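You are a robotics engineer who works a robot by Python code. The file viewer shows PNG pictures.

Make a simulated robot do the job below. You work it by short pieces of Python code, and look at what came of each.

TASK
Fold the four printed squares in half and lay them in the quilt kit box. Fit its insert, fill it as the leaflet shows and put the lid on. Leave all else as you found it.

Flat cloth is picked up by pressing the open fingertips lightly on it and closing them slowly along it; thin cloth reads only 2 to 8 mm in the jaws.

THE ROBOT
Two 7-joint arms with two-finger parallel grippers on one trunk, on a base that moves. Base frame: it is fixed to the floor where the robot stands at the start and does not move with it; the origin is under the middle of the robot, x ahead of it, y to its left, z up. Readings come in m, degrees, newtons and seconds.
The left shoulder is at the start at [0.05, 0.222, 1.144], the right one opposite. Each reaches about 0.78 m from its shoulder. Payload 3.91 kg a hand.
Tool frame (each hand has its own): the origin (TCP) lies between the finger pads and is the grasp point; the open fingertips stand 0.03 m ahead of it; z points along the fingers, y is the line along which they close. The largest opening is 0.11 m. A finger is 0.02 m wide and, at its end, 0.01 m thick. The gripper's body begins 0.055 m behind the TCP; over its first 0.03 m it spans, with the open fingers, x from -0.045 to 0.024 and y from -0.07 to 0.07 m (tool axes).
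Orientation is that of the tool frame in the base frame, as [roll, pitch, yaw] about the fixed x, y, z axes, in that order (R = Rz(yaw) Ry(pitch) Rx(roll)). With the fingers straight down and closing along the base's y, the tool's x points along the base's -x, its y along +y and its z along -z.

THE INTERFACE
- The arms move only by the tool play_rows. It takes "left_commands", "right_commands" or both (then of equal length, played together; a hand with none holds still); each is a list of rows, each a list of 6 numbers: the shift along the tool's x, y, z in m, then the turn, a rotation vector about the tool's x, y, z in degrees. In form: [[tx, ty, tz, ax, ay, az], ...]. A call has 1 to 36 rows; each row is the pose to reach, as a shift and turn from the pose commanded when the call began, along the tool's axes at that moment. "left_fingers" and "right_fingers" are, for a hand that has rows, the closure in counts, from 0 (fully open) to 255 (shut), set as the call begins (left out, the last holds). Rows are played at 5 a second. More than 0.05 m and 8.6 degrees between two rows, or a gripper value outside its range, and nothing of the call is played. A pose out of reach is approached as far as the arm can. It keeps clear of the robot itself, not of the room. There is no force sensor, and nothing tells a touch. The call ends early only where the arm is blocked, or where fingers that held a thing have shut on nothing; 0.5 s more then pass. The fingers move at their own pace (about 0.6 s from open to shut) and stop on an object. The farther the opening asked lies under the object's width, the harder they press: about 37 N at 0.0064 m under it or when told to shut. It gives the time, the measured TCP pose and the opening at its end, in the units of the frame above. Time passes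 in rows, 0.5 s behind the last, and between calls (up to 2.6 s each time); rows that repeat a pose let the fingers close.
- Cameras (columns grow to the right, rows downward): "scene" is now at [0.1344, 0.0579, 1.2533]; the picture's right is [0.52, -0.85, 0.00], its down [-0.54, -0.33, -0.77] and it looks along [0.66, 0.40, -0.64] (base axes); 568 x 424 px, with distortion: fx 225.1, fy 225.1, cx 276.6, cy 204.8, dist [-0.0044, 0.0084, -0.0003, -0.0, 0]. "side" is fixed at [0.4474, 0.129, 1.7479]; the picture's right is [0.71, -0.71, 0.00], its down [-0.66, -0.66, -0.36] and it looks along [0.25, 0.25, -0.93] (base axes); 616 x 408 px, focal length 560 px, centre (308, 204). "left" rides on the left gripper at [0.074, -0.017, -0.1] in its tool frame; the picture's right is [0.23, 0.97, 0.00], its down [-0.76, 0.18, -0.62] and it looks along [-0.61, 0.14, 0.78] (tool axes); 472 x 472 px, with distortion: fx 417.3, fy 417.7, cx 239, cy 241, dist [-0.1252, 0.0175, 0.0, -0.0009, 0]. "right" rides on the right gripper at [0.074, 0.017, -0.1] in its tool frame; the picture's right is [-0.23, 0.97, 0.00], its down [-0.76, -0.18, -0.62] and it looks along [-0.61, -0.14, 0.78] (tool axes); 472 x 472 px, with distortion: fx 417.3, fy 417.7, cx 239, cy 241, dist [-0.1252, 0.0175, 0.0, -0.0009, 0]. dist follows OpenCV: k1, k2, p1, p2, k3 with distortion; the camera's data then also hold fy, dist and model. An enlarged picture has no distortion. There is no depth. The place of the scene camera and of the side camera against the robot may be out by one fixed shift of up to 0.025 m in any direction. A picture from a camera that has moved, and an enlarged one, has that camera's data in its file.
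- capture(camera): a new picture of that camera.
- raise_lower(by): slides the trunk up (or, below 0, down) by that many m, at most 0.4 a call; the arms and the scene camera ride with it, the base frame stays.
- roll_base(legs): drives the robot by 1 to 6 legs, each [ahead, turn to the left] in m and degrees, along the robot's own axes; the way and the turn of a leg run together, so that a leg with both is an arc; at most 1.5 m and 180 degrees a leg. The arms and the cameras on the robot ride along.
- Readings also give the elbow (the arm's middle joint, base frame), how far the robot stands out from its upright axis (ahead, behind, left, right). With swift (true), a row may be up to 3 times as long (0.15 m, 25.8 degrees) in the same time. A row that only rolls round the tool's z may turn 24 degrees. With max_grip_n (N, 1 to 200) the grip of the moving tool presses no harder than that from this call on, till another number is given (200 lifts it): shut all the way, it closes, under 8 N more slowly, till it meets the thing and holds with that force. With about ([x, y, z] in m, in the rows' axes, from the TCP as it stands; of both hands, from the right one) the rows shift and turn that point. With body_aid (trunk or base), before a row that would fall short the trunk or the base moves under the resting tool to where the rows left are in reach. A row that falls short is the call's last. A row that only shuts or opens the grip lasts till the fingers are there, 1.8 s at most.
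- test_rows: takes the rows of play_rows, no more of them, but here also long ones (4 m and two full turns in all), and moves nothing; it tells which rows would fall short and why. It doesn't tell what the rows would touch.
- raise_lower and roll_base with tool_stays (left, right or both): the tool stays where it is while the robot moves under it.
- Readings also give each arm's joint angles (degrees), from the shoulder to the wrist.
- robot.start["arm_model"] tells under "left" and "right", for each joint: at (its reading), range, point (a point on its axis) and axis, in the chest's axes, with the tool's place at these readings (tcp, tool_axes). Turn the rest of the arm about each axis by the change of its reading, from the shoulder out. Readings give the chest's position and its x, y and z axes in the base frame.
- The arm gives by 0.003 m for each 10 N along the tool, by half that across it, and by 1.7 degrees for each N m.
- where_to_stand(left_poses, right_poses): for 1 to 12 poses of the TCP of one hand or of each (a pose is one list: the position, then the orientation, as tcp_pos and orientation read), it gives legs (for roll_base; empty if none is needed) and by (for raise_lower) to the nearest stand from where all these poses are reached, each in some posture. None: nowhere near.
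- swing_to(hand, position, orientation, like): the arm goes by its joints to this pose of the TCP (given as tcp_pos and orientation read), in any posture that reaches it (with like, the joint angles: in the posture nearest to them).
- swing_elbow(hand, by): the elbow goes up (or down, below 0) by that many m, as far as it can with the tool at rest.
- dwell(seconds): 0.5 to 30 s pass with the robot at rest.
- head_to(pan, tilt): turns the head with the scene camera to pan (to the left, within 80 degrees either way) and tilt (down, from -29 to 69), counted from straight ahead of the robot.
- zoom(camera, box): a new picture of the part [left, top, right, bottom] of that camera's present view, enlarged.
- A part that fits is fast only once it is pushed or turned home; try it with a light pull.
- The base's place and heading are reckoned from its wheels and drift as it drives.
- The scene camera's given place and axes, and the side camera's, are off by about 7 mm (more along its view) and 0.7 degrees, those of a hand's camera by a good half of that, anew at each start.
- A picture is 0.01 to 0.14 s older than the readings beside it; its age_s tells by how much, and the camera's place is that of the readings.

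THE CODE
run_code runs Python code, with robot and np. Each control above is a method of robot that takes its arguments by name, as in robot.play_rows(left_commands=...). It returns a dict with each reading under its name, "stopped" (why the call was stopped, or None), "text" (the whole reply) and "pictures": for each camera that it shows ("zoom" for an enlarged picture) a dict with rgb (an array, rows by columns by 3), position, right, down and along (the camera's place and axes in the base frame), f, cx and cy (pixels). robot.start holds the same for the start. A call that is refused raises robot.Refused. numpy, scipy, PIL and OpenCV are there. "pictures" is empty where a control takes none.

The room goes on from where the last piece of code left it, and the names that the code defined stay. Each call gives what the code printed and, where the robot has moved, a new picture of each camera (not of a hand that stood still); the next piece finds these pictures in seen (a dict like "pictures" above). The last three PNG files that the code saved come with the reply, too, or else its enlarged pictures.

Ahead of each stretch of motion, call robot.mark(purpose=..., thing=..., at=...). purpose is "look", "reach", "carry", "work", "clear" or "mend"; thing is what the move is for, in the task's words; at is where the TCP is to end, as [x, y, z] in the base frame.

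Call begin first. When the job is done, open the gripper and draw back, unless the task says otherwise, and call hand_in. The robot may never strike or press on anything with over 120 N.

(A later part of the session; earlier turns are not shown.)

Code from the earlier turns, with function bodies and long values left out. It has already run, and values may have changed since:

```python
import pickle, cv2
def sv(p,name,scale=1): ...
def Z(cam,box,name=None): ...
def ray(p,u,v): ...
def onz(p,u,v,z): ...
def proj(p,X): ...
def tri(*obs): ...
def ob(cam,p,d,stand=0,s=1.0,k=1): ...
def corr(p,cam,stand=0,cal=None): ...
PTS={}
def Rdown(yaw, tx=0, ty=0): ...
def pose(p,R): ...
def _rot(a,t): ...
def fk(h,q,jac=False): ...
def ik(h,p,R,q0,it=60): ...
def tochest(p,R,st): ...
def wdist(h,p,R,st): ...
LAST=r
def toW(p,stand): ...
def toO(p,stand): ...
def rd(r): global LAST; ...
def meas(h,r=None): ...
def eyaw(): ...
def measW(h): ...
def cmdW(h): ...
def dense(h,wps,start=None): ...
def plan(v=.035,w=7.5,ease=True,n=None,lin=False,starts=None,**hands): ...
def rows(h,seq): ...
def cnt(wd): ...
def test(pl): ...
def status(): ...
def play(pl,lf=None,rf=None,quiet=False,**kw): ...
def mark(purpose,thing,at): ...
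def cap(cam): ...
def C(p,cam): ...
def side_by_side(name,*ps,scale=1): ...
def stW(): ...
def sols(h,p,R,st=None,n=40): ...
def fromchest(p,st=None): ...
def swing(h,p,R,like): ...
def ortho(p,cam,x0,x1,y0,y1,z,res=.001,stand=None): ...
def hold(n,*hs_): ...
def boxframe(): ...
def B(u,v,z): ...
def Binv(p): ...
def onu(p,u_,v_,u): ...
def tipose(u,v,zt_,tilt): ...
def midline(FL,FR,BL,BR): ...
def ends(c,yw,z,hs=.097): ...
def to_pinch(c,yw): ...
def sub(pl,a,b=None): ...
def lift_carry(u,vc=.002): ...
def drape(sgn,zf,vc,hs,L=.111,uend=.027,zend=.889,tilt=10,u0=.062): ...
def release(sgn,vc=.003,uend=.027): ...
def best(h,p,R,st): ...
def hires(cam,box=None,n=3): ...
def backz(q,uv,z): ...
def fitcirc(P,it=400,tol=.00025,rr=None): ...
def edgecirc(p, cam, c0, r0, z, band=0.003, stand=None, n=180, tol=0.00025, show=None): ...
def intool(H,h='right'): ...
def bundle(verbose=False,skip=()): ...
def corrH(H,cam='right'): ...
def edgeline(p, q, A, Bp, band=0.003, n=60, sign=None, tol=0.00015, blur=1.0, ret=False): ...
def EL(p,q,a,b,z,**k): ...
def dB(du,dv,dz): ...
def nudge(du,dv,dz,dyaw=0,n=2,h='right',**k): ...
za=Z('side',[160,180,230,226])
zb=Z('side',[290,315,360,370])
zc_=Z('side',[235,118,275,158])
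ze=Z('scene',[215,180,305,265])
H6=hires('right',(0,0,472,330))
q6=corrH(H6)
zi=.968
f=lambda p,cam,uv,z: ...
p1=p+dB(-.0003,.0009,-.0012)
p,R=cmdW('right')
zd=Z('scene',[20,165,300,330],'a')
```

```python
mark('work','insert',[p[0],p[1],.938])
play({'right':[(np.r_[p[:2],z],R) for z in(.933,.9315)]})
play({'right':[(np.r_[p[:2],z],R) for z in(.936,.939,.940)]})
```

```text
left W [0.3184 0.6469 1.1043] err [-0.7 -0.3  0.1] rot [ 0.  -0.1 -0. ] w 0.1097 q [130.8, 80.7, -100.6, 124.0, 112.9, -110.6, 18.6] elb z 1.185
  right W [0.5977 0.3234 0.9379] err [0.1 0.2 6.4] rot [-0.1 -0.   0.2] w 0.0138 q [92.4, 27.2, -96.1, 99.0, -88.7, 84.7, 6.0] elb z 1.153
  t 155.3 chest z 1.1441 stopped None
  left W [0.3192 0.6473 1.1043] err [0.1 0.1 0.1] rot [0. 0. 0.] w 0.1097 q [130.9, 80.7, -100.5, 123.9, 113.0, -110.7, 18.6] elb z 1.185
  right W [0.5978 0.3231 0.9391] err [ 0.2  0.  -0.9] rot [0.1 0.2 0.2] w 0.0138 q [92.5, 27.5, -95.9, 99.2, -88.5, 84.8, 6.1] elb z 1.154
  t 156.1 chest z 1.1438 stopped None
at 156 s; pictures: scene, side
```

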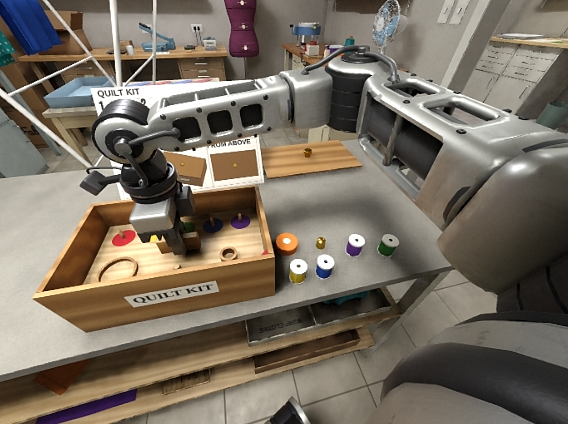

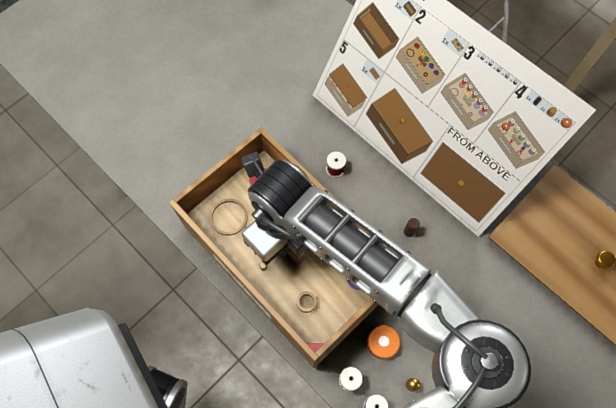

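```python
zd2=Z('scene',[20,165,300,330])
def shift(a,b,box):
    l,t,r_,b_=box;A=cv2.cvtColor(a['rgb'],cv2.COLOR_RGB2GRAY).astype('f4')[t:b_,l:r_];Bb=cv2.cvtColor(b['rgb'],cv2.COLOR_RGB2GRAY).astype('f4')[t:b_,l:r_]
    M=np.eye(2,3,dtype='f4');cc,M=cv2.findTransformECC(A,Bb,M,cv2.MOTION_TRANSLATION);return M[:,2].round(2)
for n,bx in dict(red=(180,168,240,212),purple=(420,138,470,178),ring=(398,204,445,236),label=(215,285,400,330),tape=(518,178,566,230),rimBR=(450,78,490,100)).items(): print(n,shift(zd,zd2,bx))
print(zd['f'])
```

```text
red [-0.49 -1.25]
purple [-0.07 -0.66]
ring [-0.15 -0.81]
label [-0.16  0.01]
tape [ 0.12 -0.12]
rimBR [-0.02 -0.16]
460.1
at 156 s; pictures: 282_zoom.png
```

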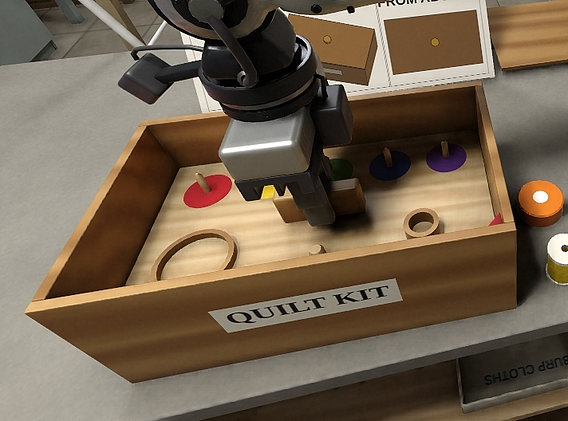

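```python
play({'right':[(np.r_[p[:2],z],R) for z in(.936,.931,.9265)]})
play({'right':[(np.r_[p[:2],z],R) for z in(.934,.939,.9405)]})
zd2=Z('scene',[20,165,300,330])
for n,bx in dict(red=(180,168,240,212),purple=(420,138,470,178),ring=(398,204,445,236),label=(215,285,400,330),tape=(518,178,566,230)).items(): print(n,shift(zd,zd2,bx))
```

```text
left W [0.3179 0.6467 1.1044] err [-1.2 -0.6  0.2] rot [ 0.  -0.1 -0. ] w 0.1097 q [130.8, 80.8, -100.6, 124.0, 112.9, -110.5, 18.6] elb z 1.185
  right W [0.5978 0.3232 0.9379] err [ 0.2  0.1 11.4] rot [-0.1  0.1  0.2] w 0.0138 q [92.2, 27.2, -96.0, 98.8, -88.8, 84.8, 5.9] elb z 1.153
  t 157.1 chest z 1.1442 stopped None
  left W [0.3192 0.6473 1.1045] err [0.1 0.1 0.3] rot [0. 0. 0.] w 0.1097 q [130.9, 80.7, -100.5, 123.9, 113.0, -110.7, 18.6] elb z 1.185
  right W [0.598  0.323  0.9403] err [ 0.4 -0.1 -0.2] rot [0.1 0.2 0.2] w 0.0138 q [92.5, 27.5, -95.6, 99.2, -88.5, 85.0, 6.0] elb z 1.154
  t 158.0 chest z 1.1438 stopped None
red [-0.53 -1.84]
purple [-0.07 -1.18]
ring [-0.07 -1.43]
label [-0.19 -0.04]
tape [ 0.12 -0.15]
at 158 s; pictures: scene, side, 285_zoom.png
```

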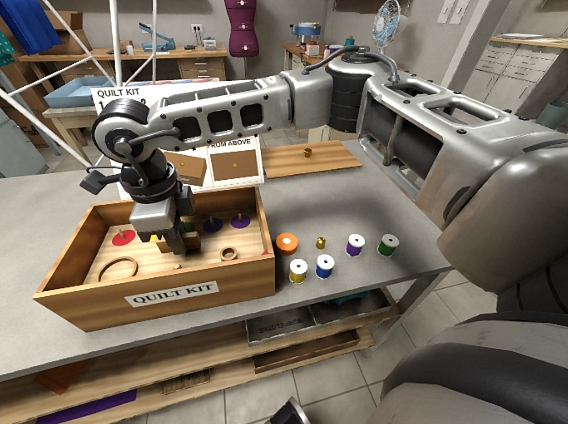

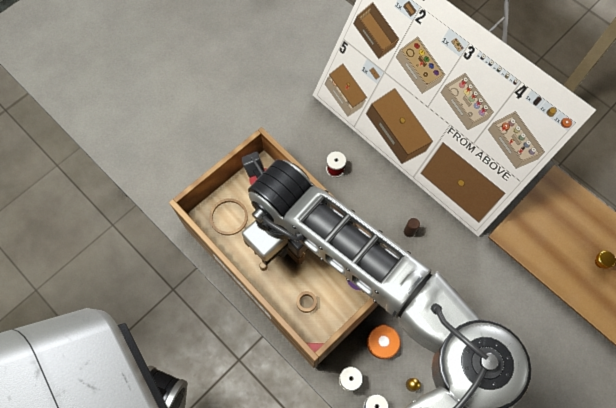

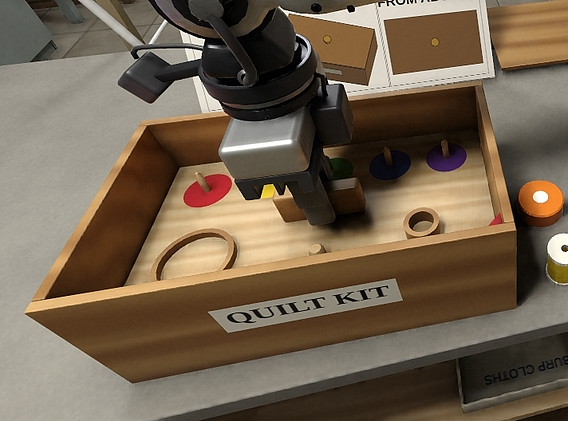

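```python
mark('carry','insert',[p[0],p[1],.9378])
play({'right':[(np.r_[p[:2],.9373],R)]},quiet=True)
zg1=Z('scene',[30,90,230,260]);zg2=Z('side',[205,135,335,280]);GT=measW('right')
mark('clear','insert',[p[0],p[1]-.03,1.015])
play(hold(1,'right'),rf=.046,quiet=True)
play(plan(v=.03,right=[[p[0],p[1],.975],(p*[1,1,0]+[0,-.025,1.015],Rdown(100))]))
H7=hires('right',(0,0,472,330));sv(H7,'a');side_by_side('b',zg1,zg2)
```

```text
left W [0.319  0.6472 1.1042] err [-0.1  0.   0. ] rot [0. 0. 0.] w 0.1097 q [130.9, 80.7, -100.6, 123.9, 112.9, -110.6, 18.6] elb z 1.185
  right W [0.5973 0.2981 1.0148] err [-0.3 -0.1 -0.2] rot [-0.2 -0.   0.1] w 0.0468 q [100.4, 32.1, -91.3, 102.7, -80.7, 92.1, -6.8] elb z 1.191
  t 160.6 chest z 1.144 stopped None
at 161 s; pictures: scene, right, side, a.png, b.png
```

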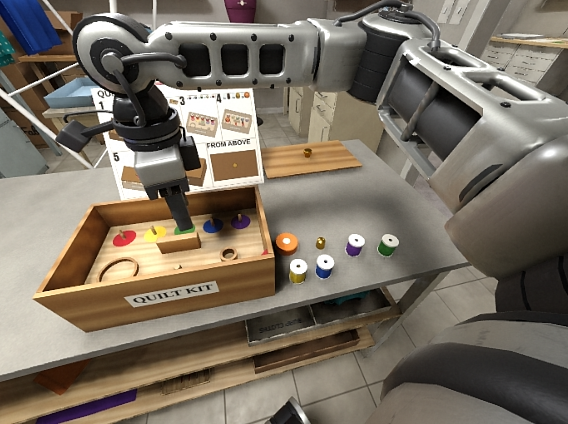

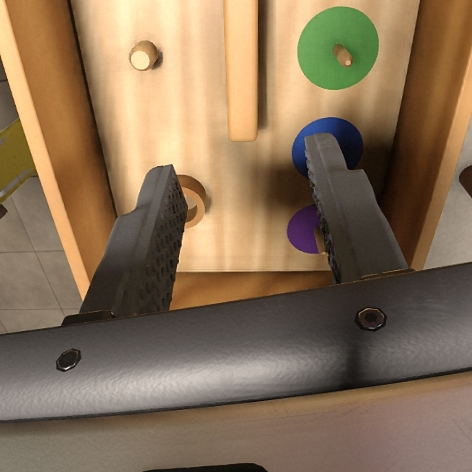

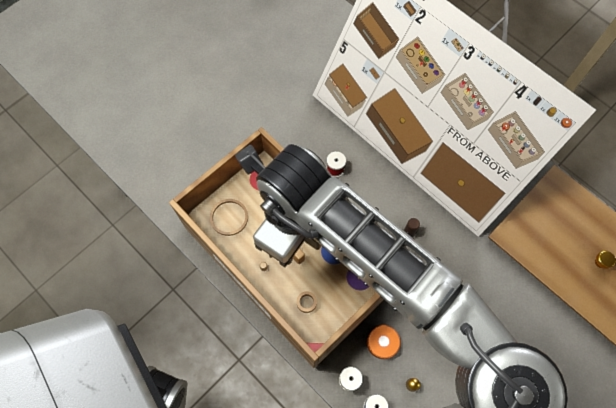

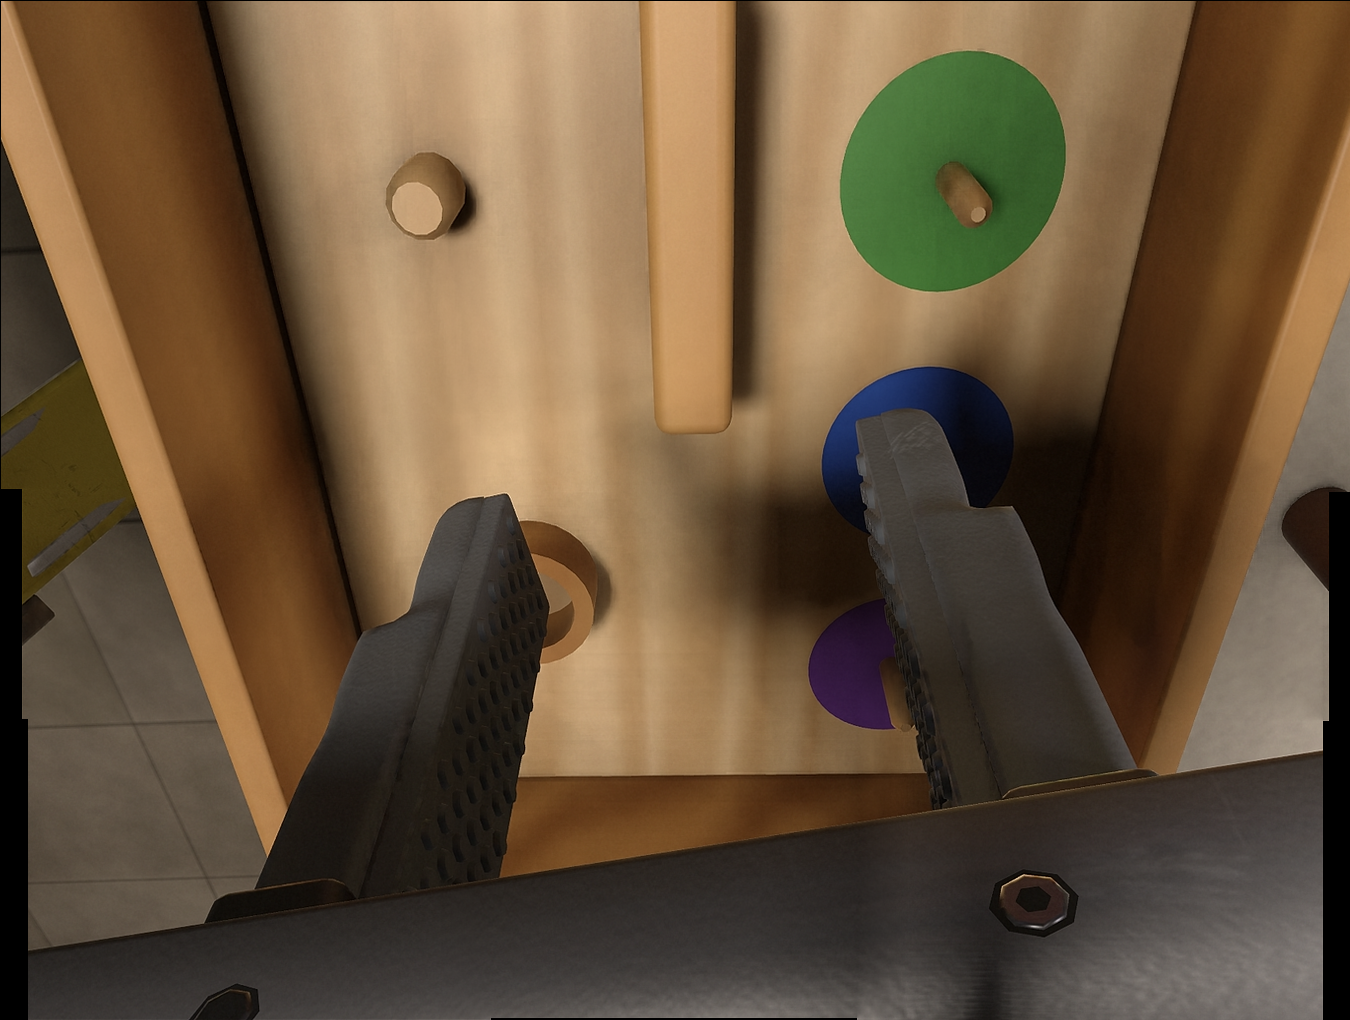

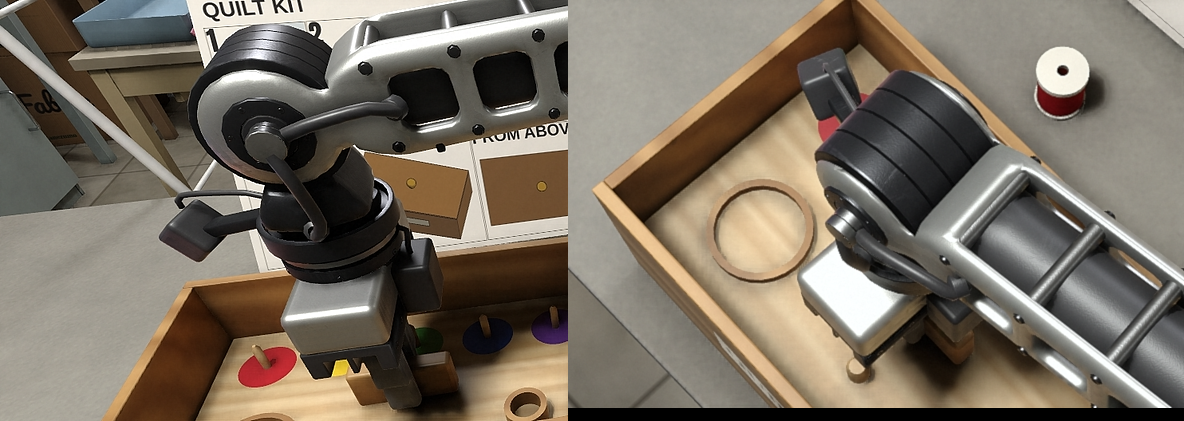

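```python
q7=corrH(H7);ZI=.903
for n,c0 in dict(G=B(.046,0,ZI),Bl=B(.046,-.056,ZI),P=B(.046,-.1125,ZI)).items():
    c,r,fr,uv=edgecirc(H7,'right',c0,.0206,ZI,band=.003);print(n,Binv(c),r,fr)
print('pegG',Binv(backz(q7,[(978,215)],.927)[0]),'post',Binv(backz(q7,[(417,208)],.9152)[0]))
qg=C(zg1,'scene')
for uv in[(198,261),(159,236),(441,308)]:
    o,d=ray(qg,*uv);o=GT[1].inv().apply(o-GT[0]);d=GT[1].inv().apply(d);print([ (o+d*(y-o[1])/d[1]).round(3) for y in(-.02,0,.017)])
R135=Rdown(135);sp=PTS['purple']
pl=plan(right=[([.575,.12,1.01],Rdown(120)),([sp[0],sp[1]+.01,.96],R135),([sp[0],sp[1],.93],R135)]);test(pl)
mark('reach','purple spool',[sp[0],sp[1],.874])
play(pl,rf=.05)
H8=hires('right',(100,0,400,300),2);sv(H8,'a')
```

```text
G [ 0.0469 -0.0013  0.903 ] 0.02056904860936147 1.0
Bl [ 0.0469 -0.0576  0.903 ] 0.020585034638393153 0.9078947368421053
P [ 0.0468 -0.1138  0.903 ] 0.02052579628640058 0.6303030303030303
pegG [ 0.0469 -0.0013  0.927 ] post [-0.0499 -0.0015  0.9152]
[array([ 0.064, -0.02 , -0.121]), array([ 0.078,  0.   , -0.107]), array([ 0.09 ,  0.017, -0.095])]
[array([ 0.073, -0.02 , -0.139]), array([ 0.088,  0.   , -0.126]), array([ 0.1  ,  0.017, -0.115])]
[array([-0.046, -0.02 , -0.066]), array([-0.04 ,  0.   , -0.048]), array([-0.036,  0.017, -0.032])]
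every row is in reach
  left W [0.3191 0.6472 1.1042] err [0. 0. 0.] rot [0. 0. 0.] w 0.1097 q [131.6, 80.7, -101.4, 124.0, 112.9, -110.5, 18.6] elb z 1.186
  right W [ 0.5598 -0.0203  0.9298] err [ 0.3 -0.8 -0.2] rot [ 0.1  0.1 -0. ] w 0.0497 q [93.1, 100.5, -98.6, 133.4, -94.1, 86.4, -79.6] elb z 1.139
  t 163.4 chest z 1.1444 stopped None
at 163 s; pictures: scene, right, side, a.png
```

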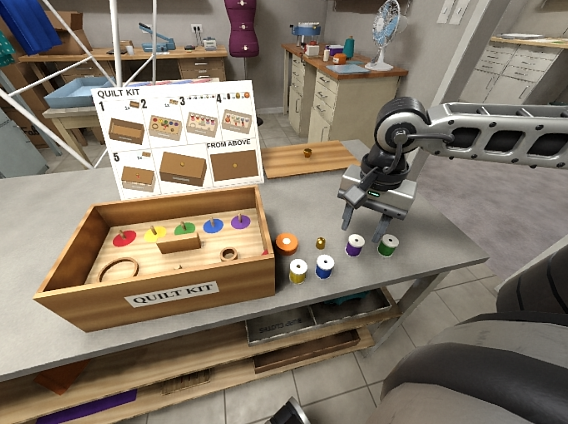

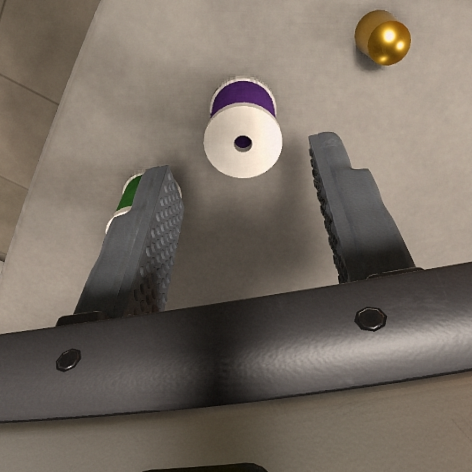

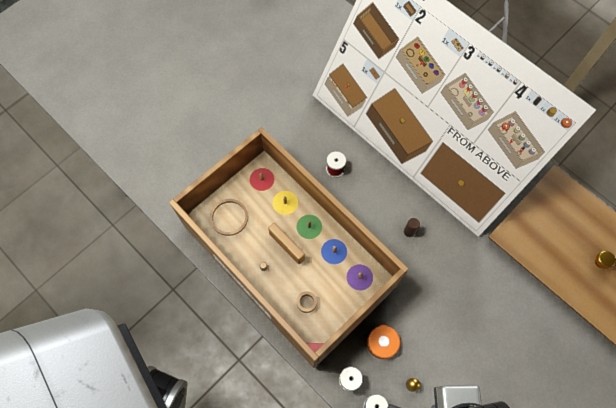

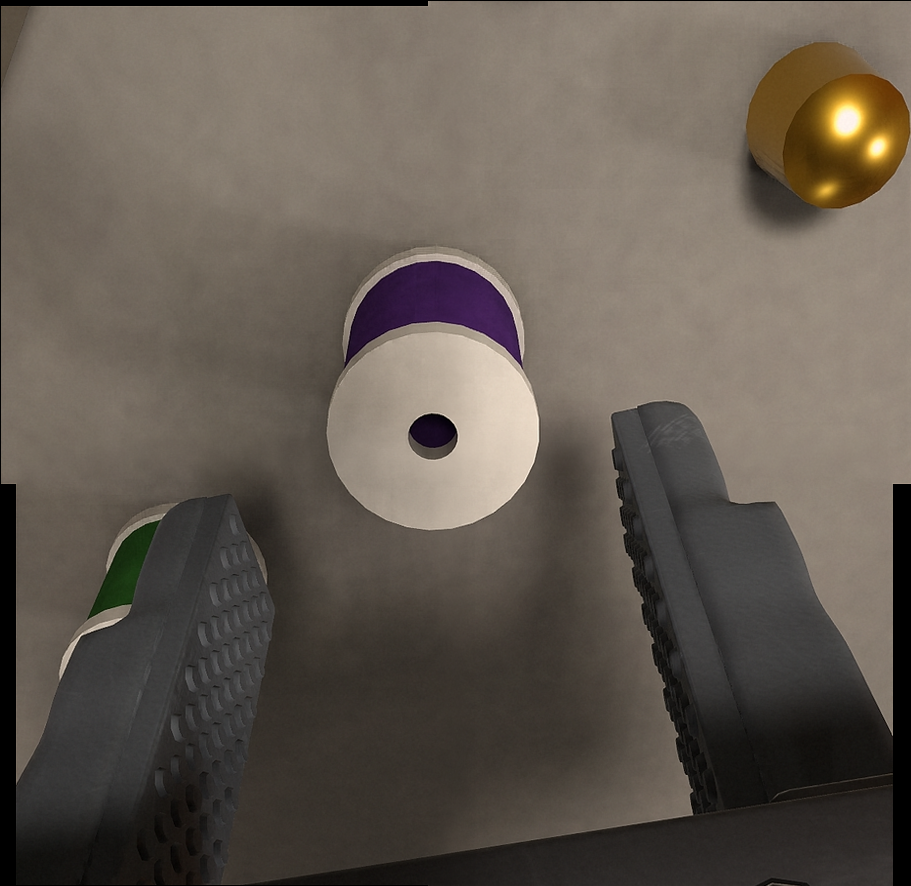

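```python
S8=hires('side',(155,115,425,385),3)
for k,v in zip('PBGYR',(-.1138,-.0576,-.0013,.055,.1113)):
    c,r,fr,uv=edgecirc(S8,'side',B(.047,v,ZI),.0206,ZI,stand=0,tol=.0004);print(k,Binv(c),round(r,4),round(fr,2))
c,r,fr,uv=edgecirc(S8,'side',B(-.038,.099,.91),.027,.91,stand=0,tol=.0004,band=.005);print('ringL',Binv(c),round(r,4),round(fr,2))
ZS=.878
def spooltop(H,c0,z=ZS):
    c,r,fr,_=edgecirc(H,'right',c0,.0168,z,band=.004);c2,r2,fr2,_=edgecirc(H,'right',c,.004,z,band=.0012,tol=.00015)
    print('  flange',c,round(r,4),round(fr,2),'hole',c2,round(r2,4),round(fr2,2));return c2 if fr2>.45 else c
c=spooltop(H8,sp);print(sp)
```

```text
P [ 0.0466 -0.1126  0.903 ] 0.0205 1.0
B [ 0.0466 -0.0563  0.903 ] 0.0205 1.0
G [ 0.0466 -0.      0.903 ] 0.0205 1.0
Y [0.0466 0.0562 0.903 ] 0.0205 1.0
R [0.0466 0.1125 0.903 ] 0.0205 1.0
ringL [-0.0352  0.0962  0.91  ] 0.0279 0.46
  flange [ 0.559  -0.0191  0.878 ] 0.0161 0.66 hole [ 0.559  -0.0191  0.878 ] 0.0037 1.0
[ 0.5595 -0.0195  0.8786]
at 163 s; pictures: 315_zoom.png, 316_zoom.png, 317_zoom.png
```

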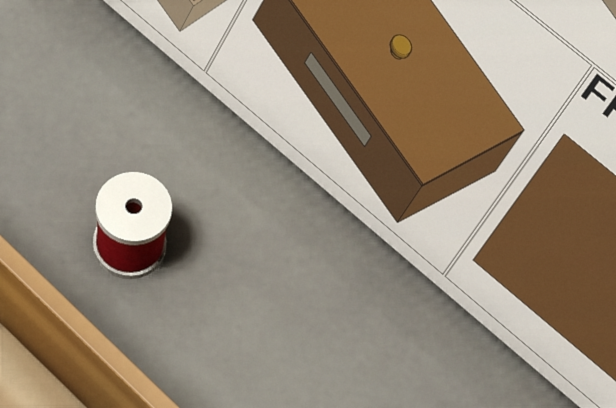

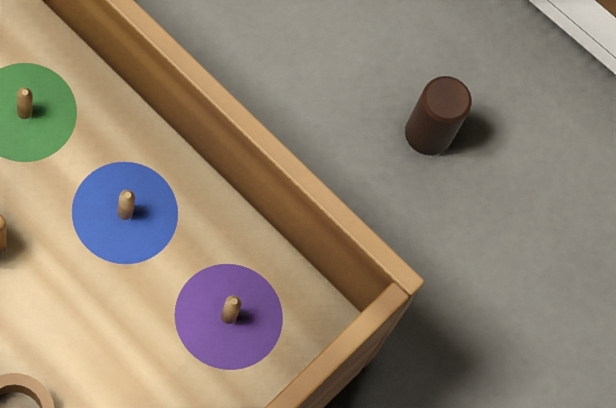

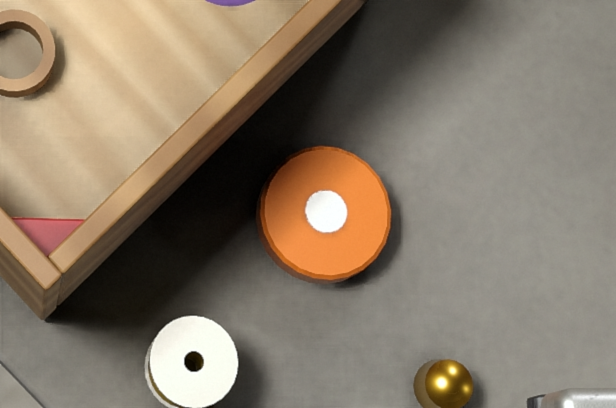

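```python
PEG={k:B(.0467,v-.0006,.927) for k,v in zip(('purple','blue','green','yellow','red'),(-.1125,-.0563,0,.0562,.1125))}
ZG=.8725
def grab(c,z=ZG,R=None,force=15):
    R=R or cmdW('right')[1];p,_=cmdW('right')
    play(plan(v=.02,right=[(np.r_[c[:2],z+(p[2]-z)*.6],R),np.r_[c[:2],z]]),quiet=True)
    play(hold(4,'right'),rf=0,max_grip_n=force,quiet=True);st1()
def st1(h='right'):
    p,R=measW(h);pc,Rc=cmdW(h);print(' ',h,'W',p,'err',((p-pc)*1000).round(1),'rot',(Rc.inv()*R).as_rotvec(degrees=True).round(1),'w',LAST[h+'_width'],'q',LAST[h+'_joint angles'],'t',LAST['clock'])
status=st1
grab(c)
H9=hires('right',(100,0,400,300),2)
pw,Rw=measW('right');c9=spooltop(H9,c);print('in tool',Rw.inv().apply(c9-pw))
tg_=PEG['purple']
pl=plan(right=[[c[0],c[1],.91],[c[0]+.02,c[1]+.04,.995],[tg_[0]-.015,tg_[1]-.05,1.012],[tg_[0],tg_[1],.995]]);test(pl)
mark('carry','purple spool',[tg_[0],tg_[1],.9355])
play(pl)
H10=hires('right',(100,0,400,300),2);side_by_side('a',H9,H10)
```

```text
right W [ 0.5591 -0.0192  0.8721] err [ 0.  -0.1 -0.4] rot [ 0.1 -0.  -0. ] w 0.0312 q [85.7, 97.8, -105.3, 131.2, -102.6, 75.1, -77.7] t 166.9
  flange [ 0.5596 -0.0202  0.878 ] 0.0163 0.51 hole [ 0.5596 -0.0201  0.878 ] 0.0038 1.0
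in tool [-0.001  -0.0003 -0.0059]
every row is in reach
  right W [0.6421 0.2093 0.9952] err [-0.7 -0.1  0.2] rot [ 0.1 -0.  -0. ] w 0.0312 q [97.6, 48.2, -91.7, 106.2, -83.9, 92.5, -54.6] t 169.8
at 170 s; pictures: scene, right, side, a.png
```

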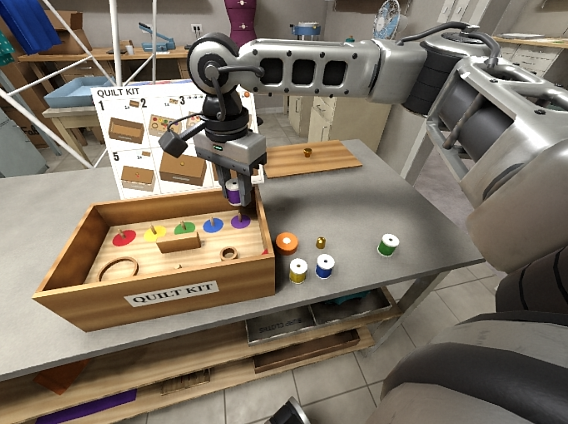

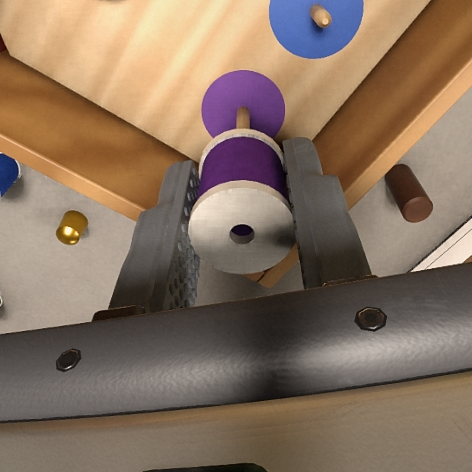

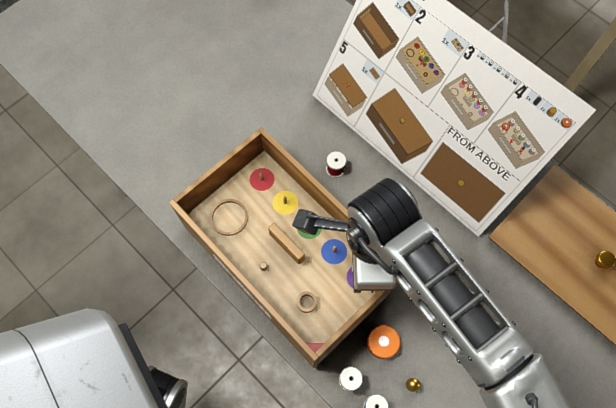

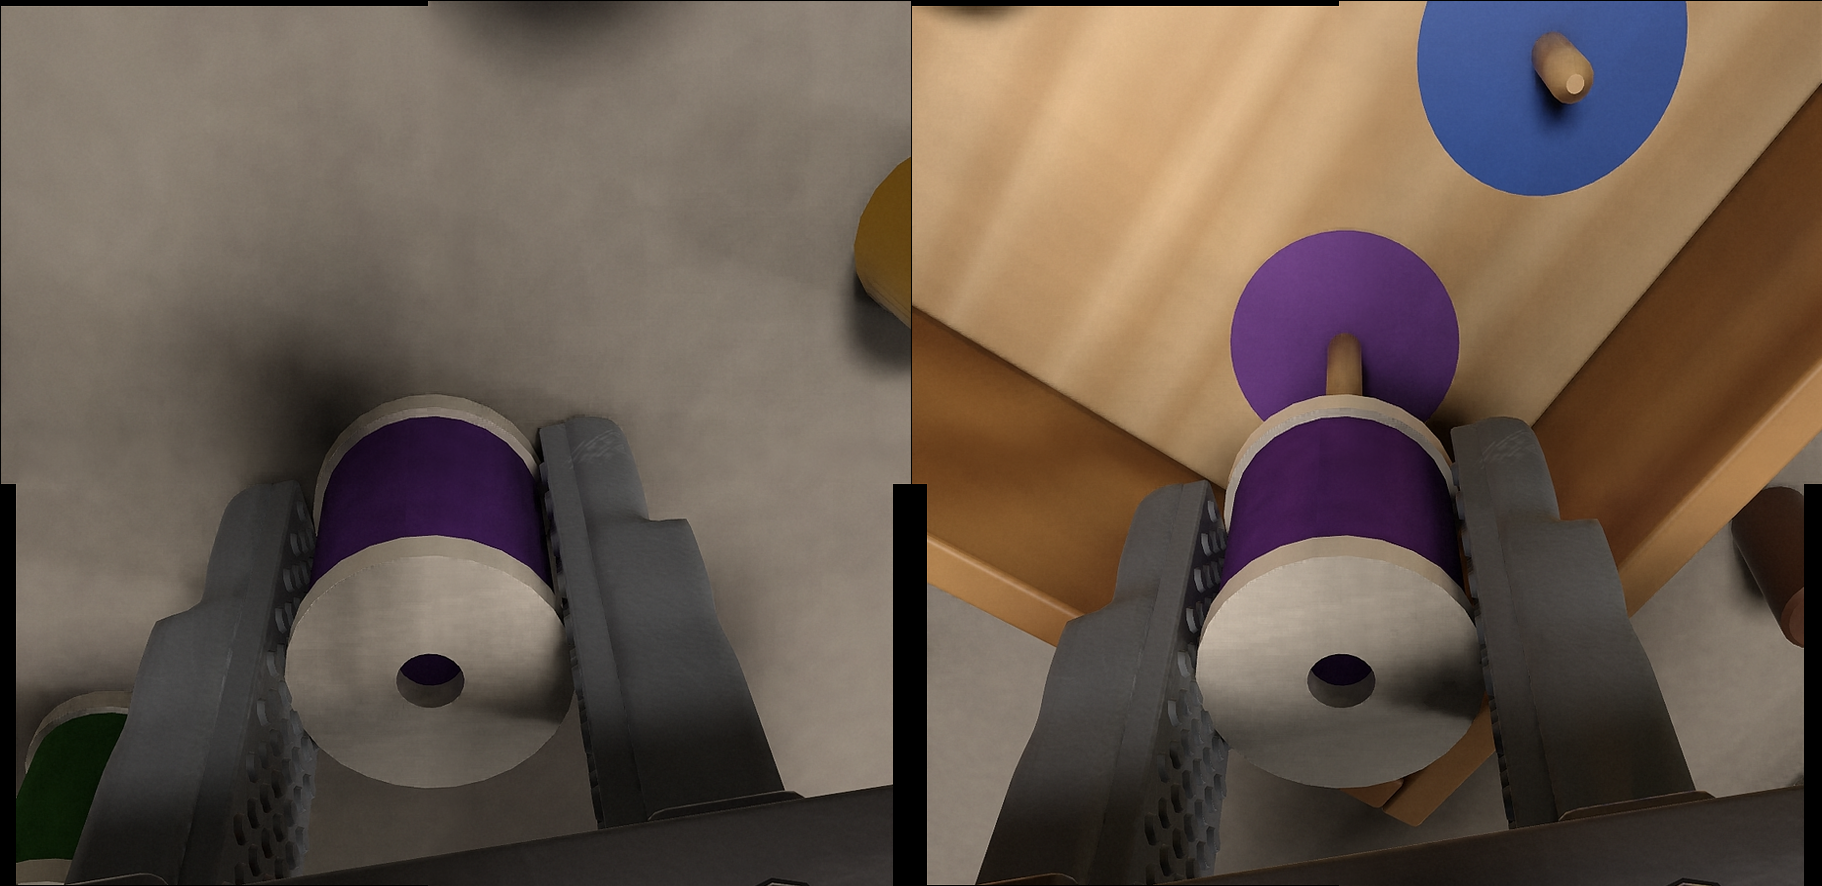

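```python
ZS=.8792
def offset(H,peg,ztop_rel):
    pw,Rw=measW('right')
    s=spooltop(H,pw,pw[2]+ztop_rel)
    d,r,fr,_=edgecirc(H,'right',peg,.0205,ZI,band=.003);print('  disc',d,round(r,4),round(fr,2))
    b,rb,fb,_=edgecirc(H,'right',s,.016,pw[2]+ztop_rel-.039,band=.0012,tol=.00015);print('  bottom',b,round(rb,4),round(fb,2))
    print('  spool-tcp',(s-pw)[:2],'peg-spool',(d-s)[:2]);return (d-s)[:2]
off=offset(H10,tg_,ZS-.8721)
print(edgecirc(H10,'right',PEG['blue'],.0205,ZI)[:3],PEG['blue'],tg_)
```

```text
flange [0.6421 0.2091 1.0023] 0.0161 0.48 hole [0.6421 0.2091 1.0023] 0.0038 1.0
  disc [0.6428 0.2087 0.903 ] 0.0206 0.92
  bottom [0.6418 0.2098 0.9633] 0.0159 0.69
  spool-tcp [ 0.0001 -0.0001] peg-spool [ 0.0007 -0.0005]
(array([0.6447, 0.2651, 0.903 ]), np.float64(0.020658291286447878), np.float64(0.8671875)) [0.6447 0.2656 0.927 ] [0.6428 0.2094 0.927 ]
at 170 s; pictures: none, as the robot has not moved
```

```python
def down(off,zs,v=.012):
    p,R=cmdW('right');xy=p[:2]+off
    pl=plan(v=v,right=[np.r_[xy,p[2]-.012],np.r_[xy,zs[0]]]);pl['right']+=[(np.r_[xy,z],R) for z in zs[1:]]
    play(pl)
down(np.array([.0007,-.0007]),[.964,.960,.956,.952])
sv(hires('right',(100,0,400,300),1),'a')
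```

```text
right W [0.6437 0.2084 0.9518] err [ 0.2 -0.3 -0.2] rot [ 0.   0.1 -0. ] w 0.0312 q [92.8, 48.6, -93.8, 106.5, -88.6, 87.8, -54.7] t 171.9
at 172 s; pictures: scene, right, side, a.png
```

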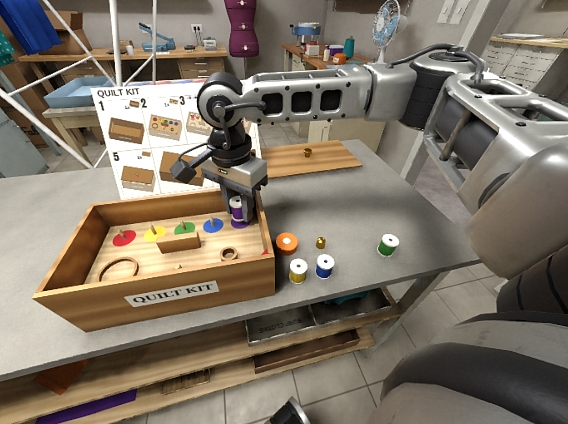

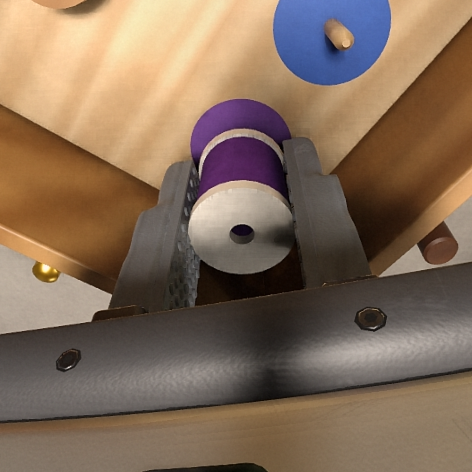

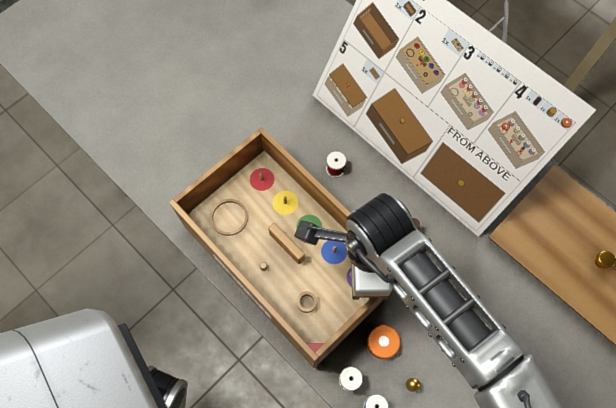

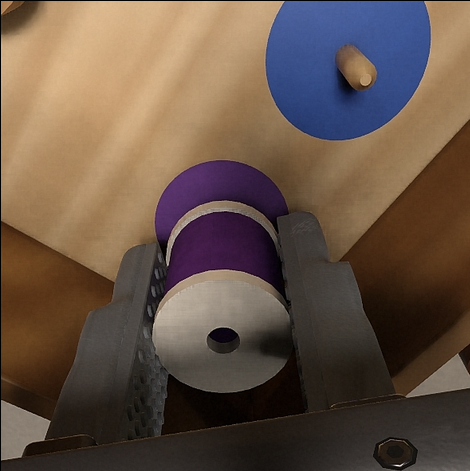

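```python
def zs(*z_,**k):
    p,R=cmdW('right');return play({'right':[(np.r_[p[:2],z],R) for z in z_]},**k)
zs(.946,.940,.936,.9325)
sv(hires('right',(100,0,400,300),1),'a')
```

```text
right W [0.6436 0.2082 0.9359] err [ 0.1 -0.5  3.4] rot [-0.1  0.  -0. ] w 0.0312 q [91.0, 48.5, -94.6, 106.4, -90.5, 86.0, -54.7] t 172.9
at 173 s; pictures: scene, right, side, a.png
```

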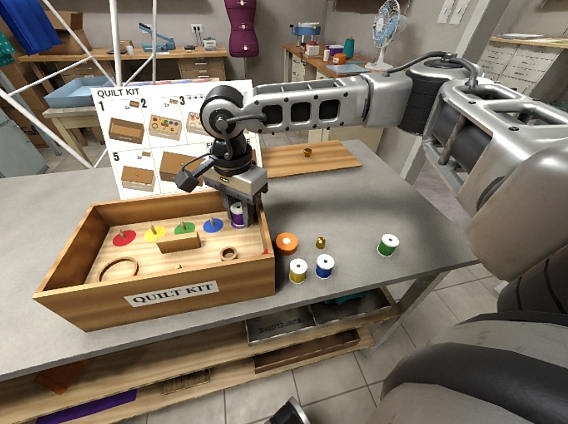

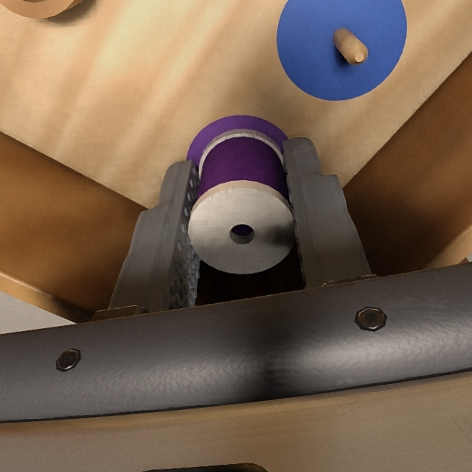

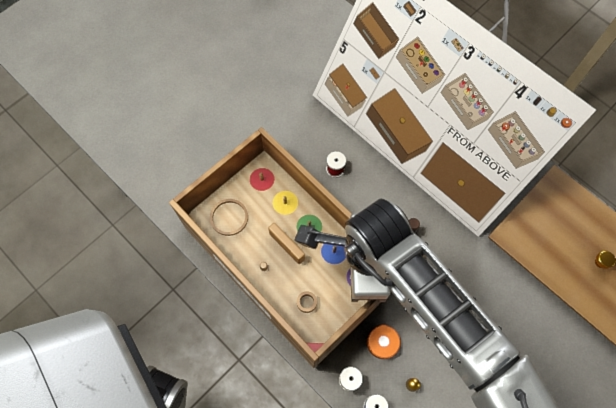

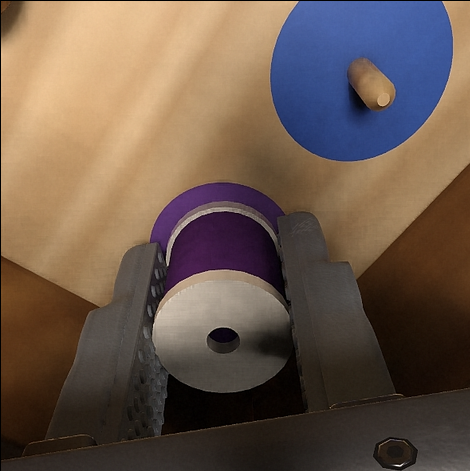

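```python
mark('work','purple spool',[tg_[0],tg_[1],.9355])
za=Z('right',[160,0,400,240])
zs(.936,.9382)
zb=Z('right',[160,0,400,240])
for n,bx in dict(bluepeg=(320,30,440,150),disc=(60,205,260,245),spool=(110,420,220,470)).items(): print(n,shift(za,zb,bx))
side_by_side('a',za,zb)
```

```text
right W [0.6436 0.2083 0.9377] err [ 0.1 -0.4 -0.5] rot [ 0.  0. -0.] w 0.0312 q [91.2, 48.5, -94.4, 106.5, -90.2, 86.4, -54.7] t 173.5
bluepeg [-1.84 -0.93]
disc [ 0.04 -1.28]
spool [0.01 0.01]
at 174 s; pictures: scene, side, a.png
```

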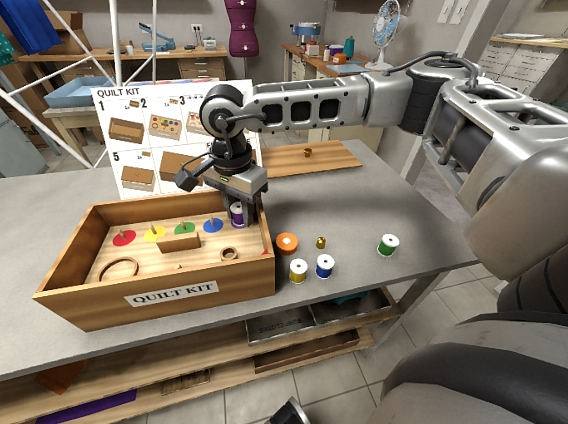

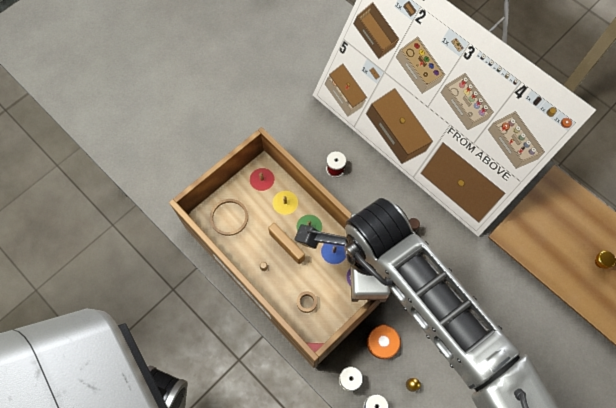

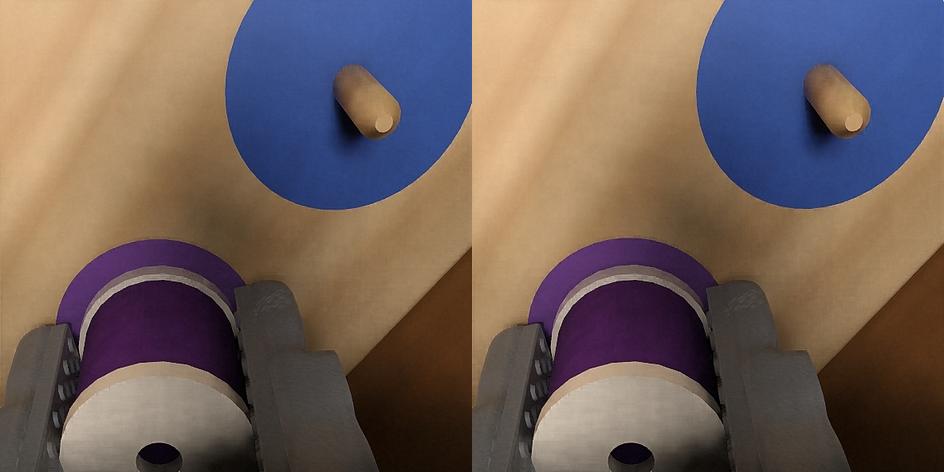

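```python
zd2=Z('scene',[20,165,300,330])
for n,bx in dict(red=(180,168,240,212),blue=(365,140,415,185),ring=(398,204,445,236),label=(215,285,400,330),tape=(518,178,566,230)).items(): print(n,shift(zd,zd2,bx))
print(za['position']-zb['position'],za['along']-zb['along'],za['f'])
qa=C(za,'right');qb=C(zb,'right')
for uv,z in[((160,238),.903),((384,123),.927)]:
    X=backz(qa,[uv],z)[0];print(proj(qb,X)[0]-uv)
```

```text
red [ 0.05 -1.08]
blue [ 0.91 -0.26]
ring [ 0.28 -1.24]
label [-0.43 -0.49]
tape [ 0.11 -0.51]
[-0.0002 -0.0003 -0.0019] [ 0.001   0.0011 -0.0004] 768.3
[-0.4771 -3.6038]
[-4.0443 -2.8983]
at 174 s; pictures: 341_zoom.png
```

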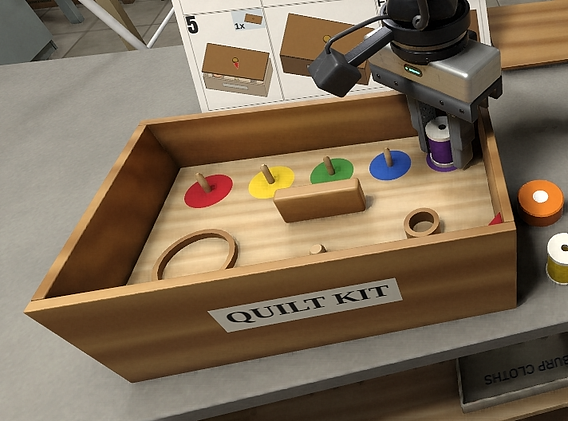

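```python
zs(.935,.9315)
za=Z('right',[160,0,400,240])
mark('clear','purple spool',[tg_[0],tg_[1],1.0])
zs(.9355,rf=.040,quiet=True)
def leave_to(c0,R,zh=.93,wd=.05,via=None):
    p,R0=cmdW('right')
    play(plan(v=.03,right=[np.r_[p[:2],1.0]]),quiet=True)
    H=hires('right',(60,0,440,300),2)
    return H
H11=leave_to(None,None);sv(H11,'a')
```

```text
right W [0.6435 0.2082 0.9359] err [-0.  -0.5  4.4] rot [ 0.  0. -0.] w 0.0312 q [90.9, 48.5, -94.5, 106.4, -90.5, 86.1, -54.7] t 174.1
at 176 s; pictures: scene, right, side, a.png
```

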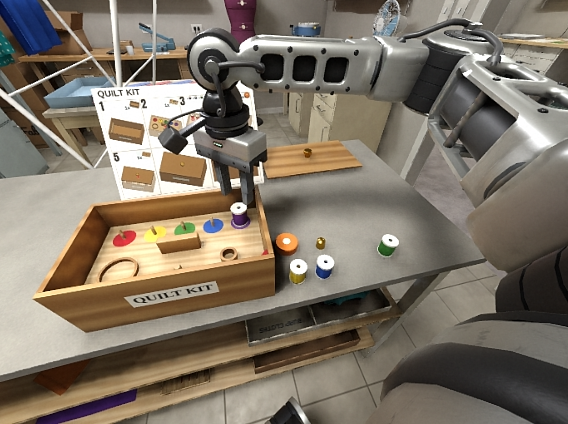

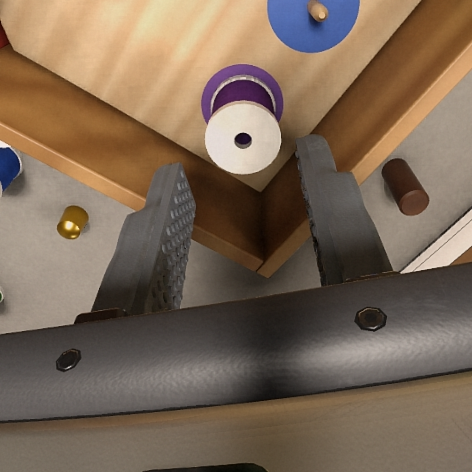

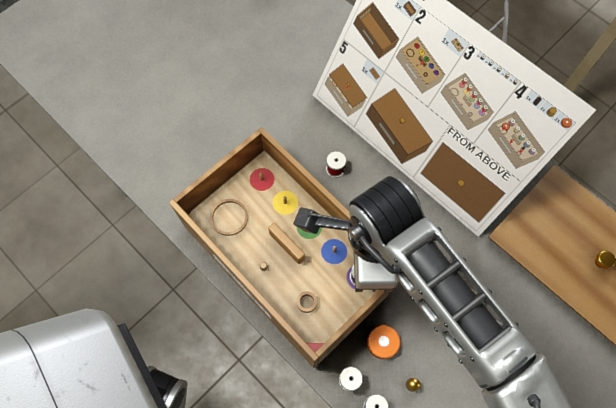

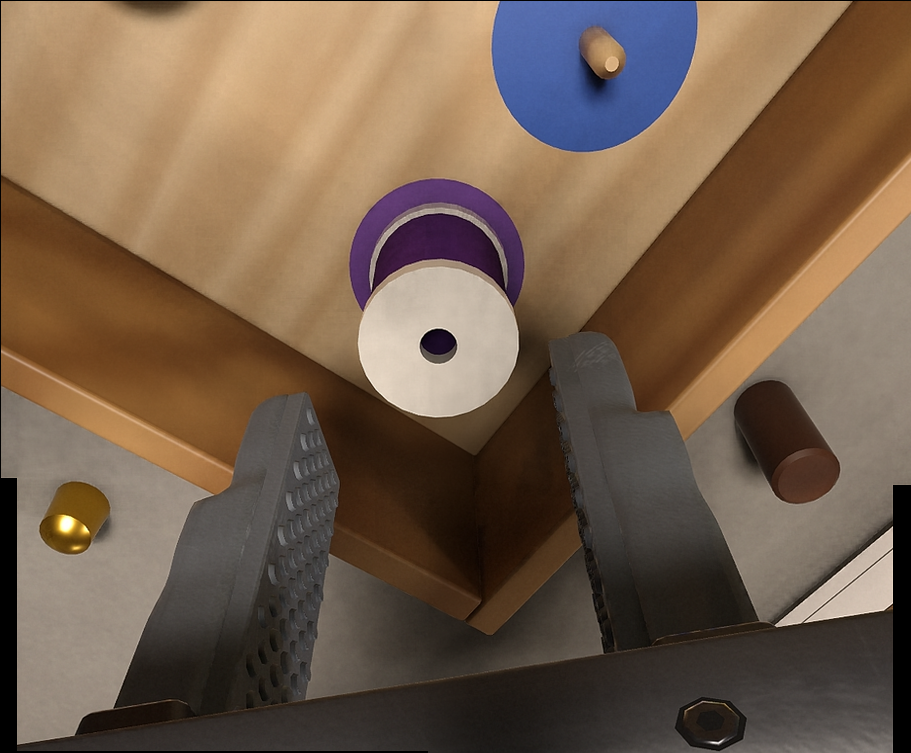

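```python
def fetch(name,R=R135,via=None):
    sp=PTS[name];p,_=cmdW('right')
    pl=plan(right=(via or [([p[0]*.6+sp[0]*.4,.135,1.008],R),([sp[0]+.008,sp[1]+.012,.975],R)])+[([sp[0],sp[1],.93],R)])
    r=robot.test_rows(right_commands=rows('right',pl['right']+[(np.array([sp[0],sp[1],ZG]),R)]));print(r['text'])
    assert 'every row' in r['text']
    mark('reach',name+' spool',[sp[0],sp[1],ZG])
    play(pl,rf=.047)
    H=hires('right',(100,0,400,300),2);c=spooltop(H,sp,ZS);assert np.linalg.norm(c[:2]-sp[:2])<.005
    return c,H
c,Ha=fetch('blue');sv(Ha,'a')
```

```text
every row is in reach
  right W [0.5262 0.0645 0.9297] err [ 0.2 -0.2 -0.3] rot [ 0.   0.1 -0.1] w 0.0473 q [88.4, 85.2, -94.7, 142.0, -95.0, 86.2, -55.7] t 178.1
  flange [0.5258 0.0645 0.8792] 0.016 0.69 hole [0.5258 0.0645 0.8792] 0.0037 1.0
at 178 s; pictures: scene, right, side, a.png
```

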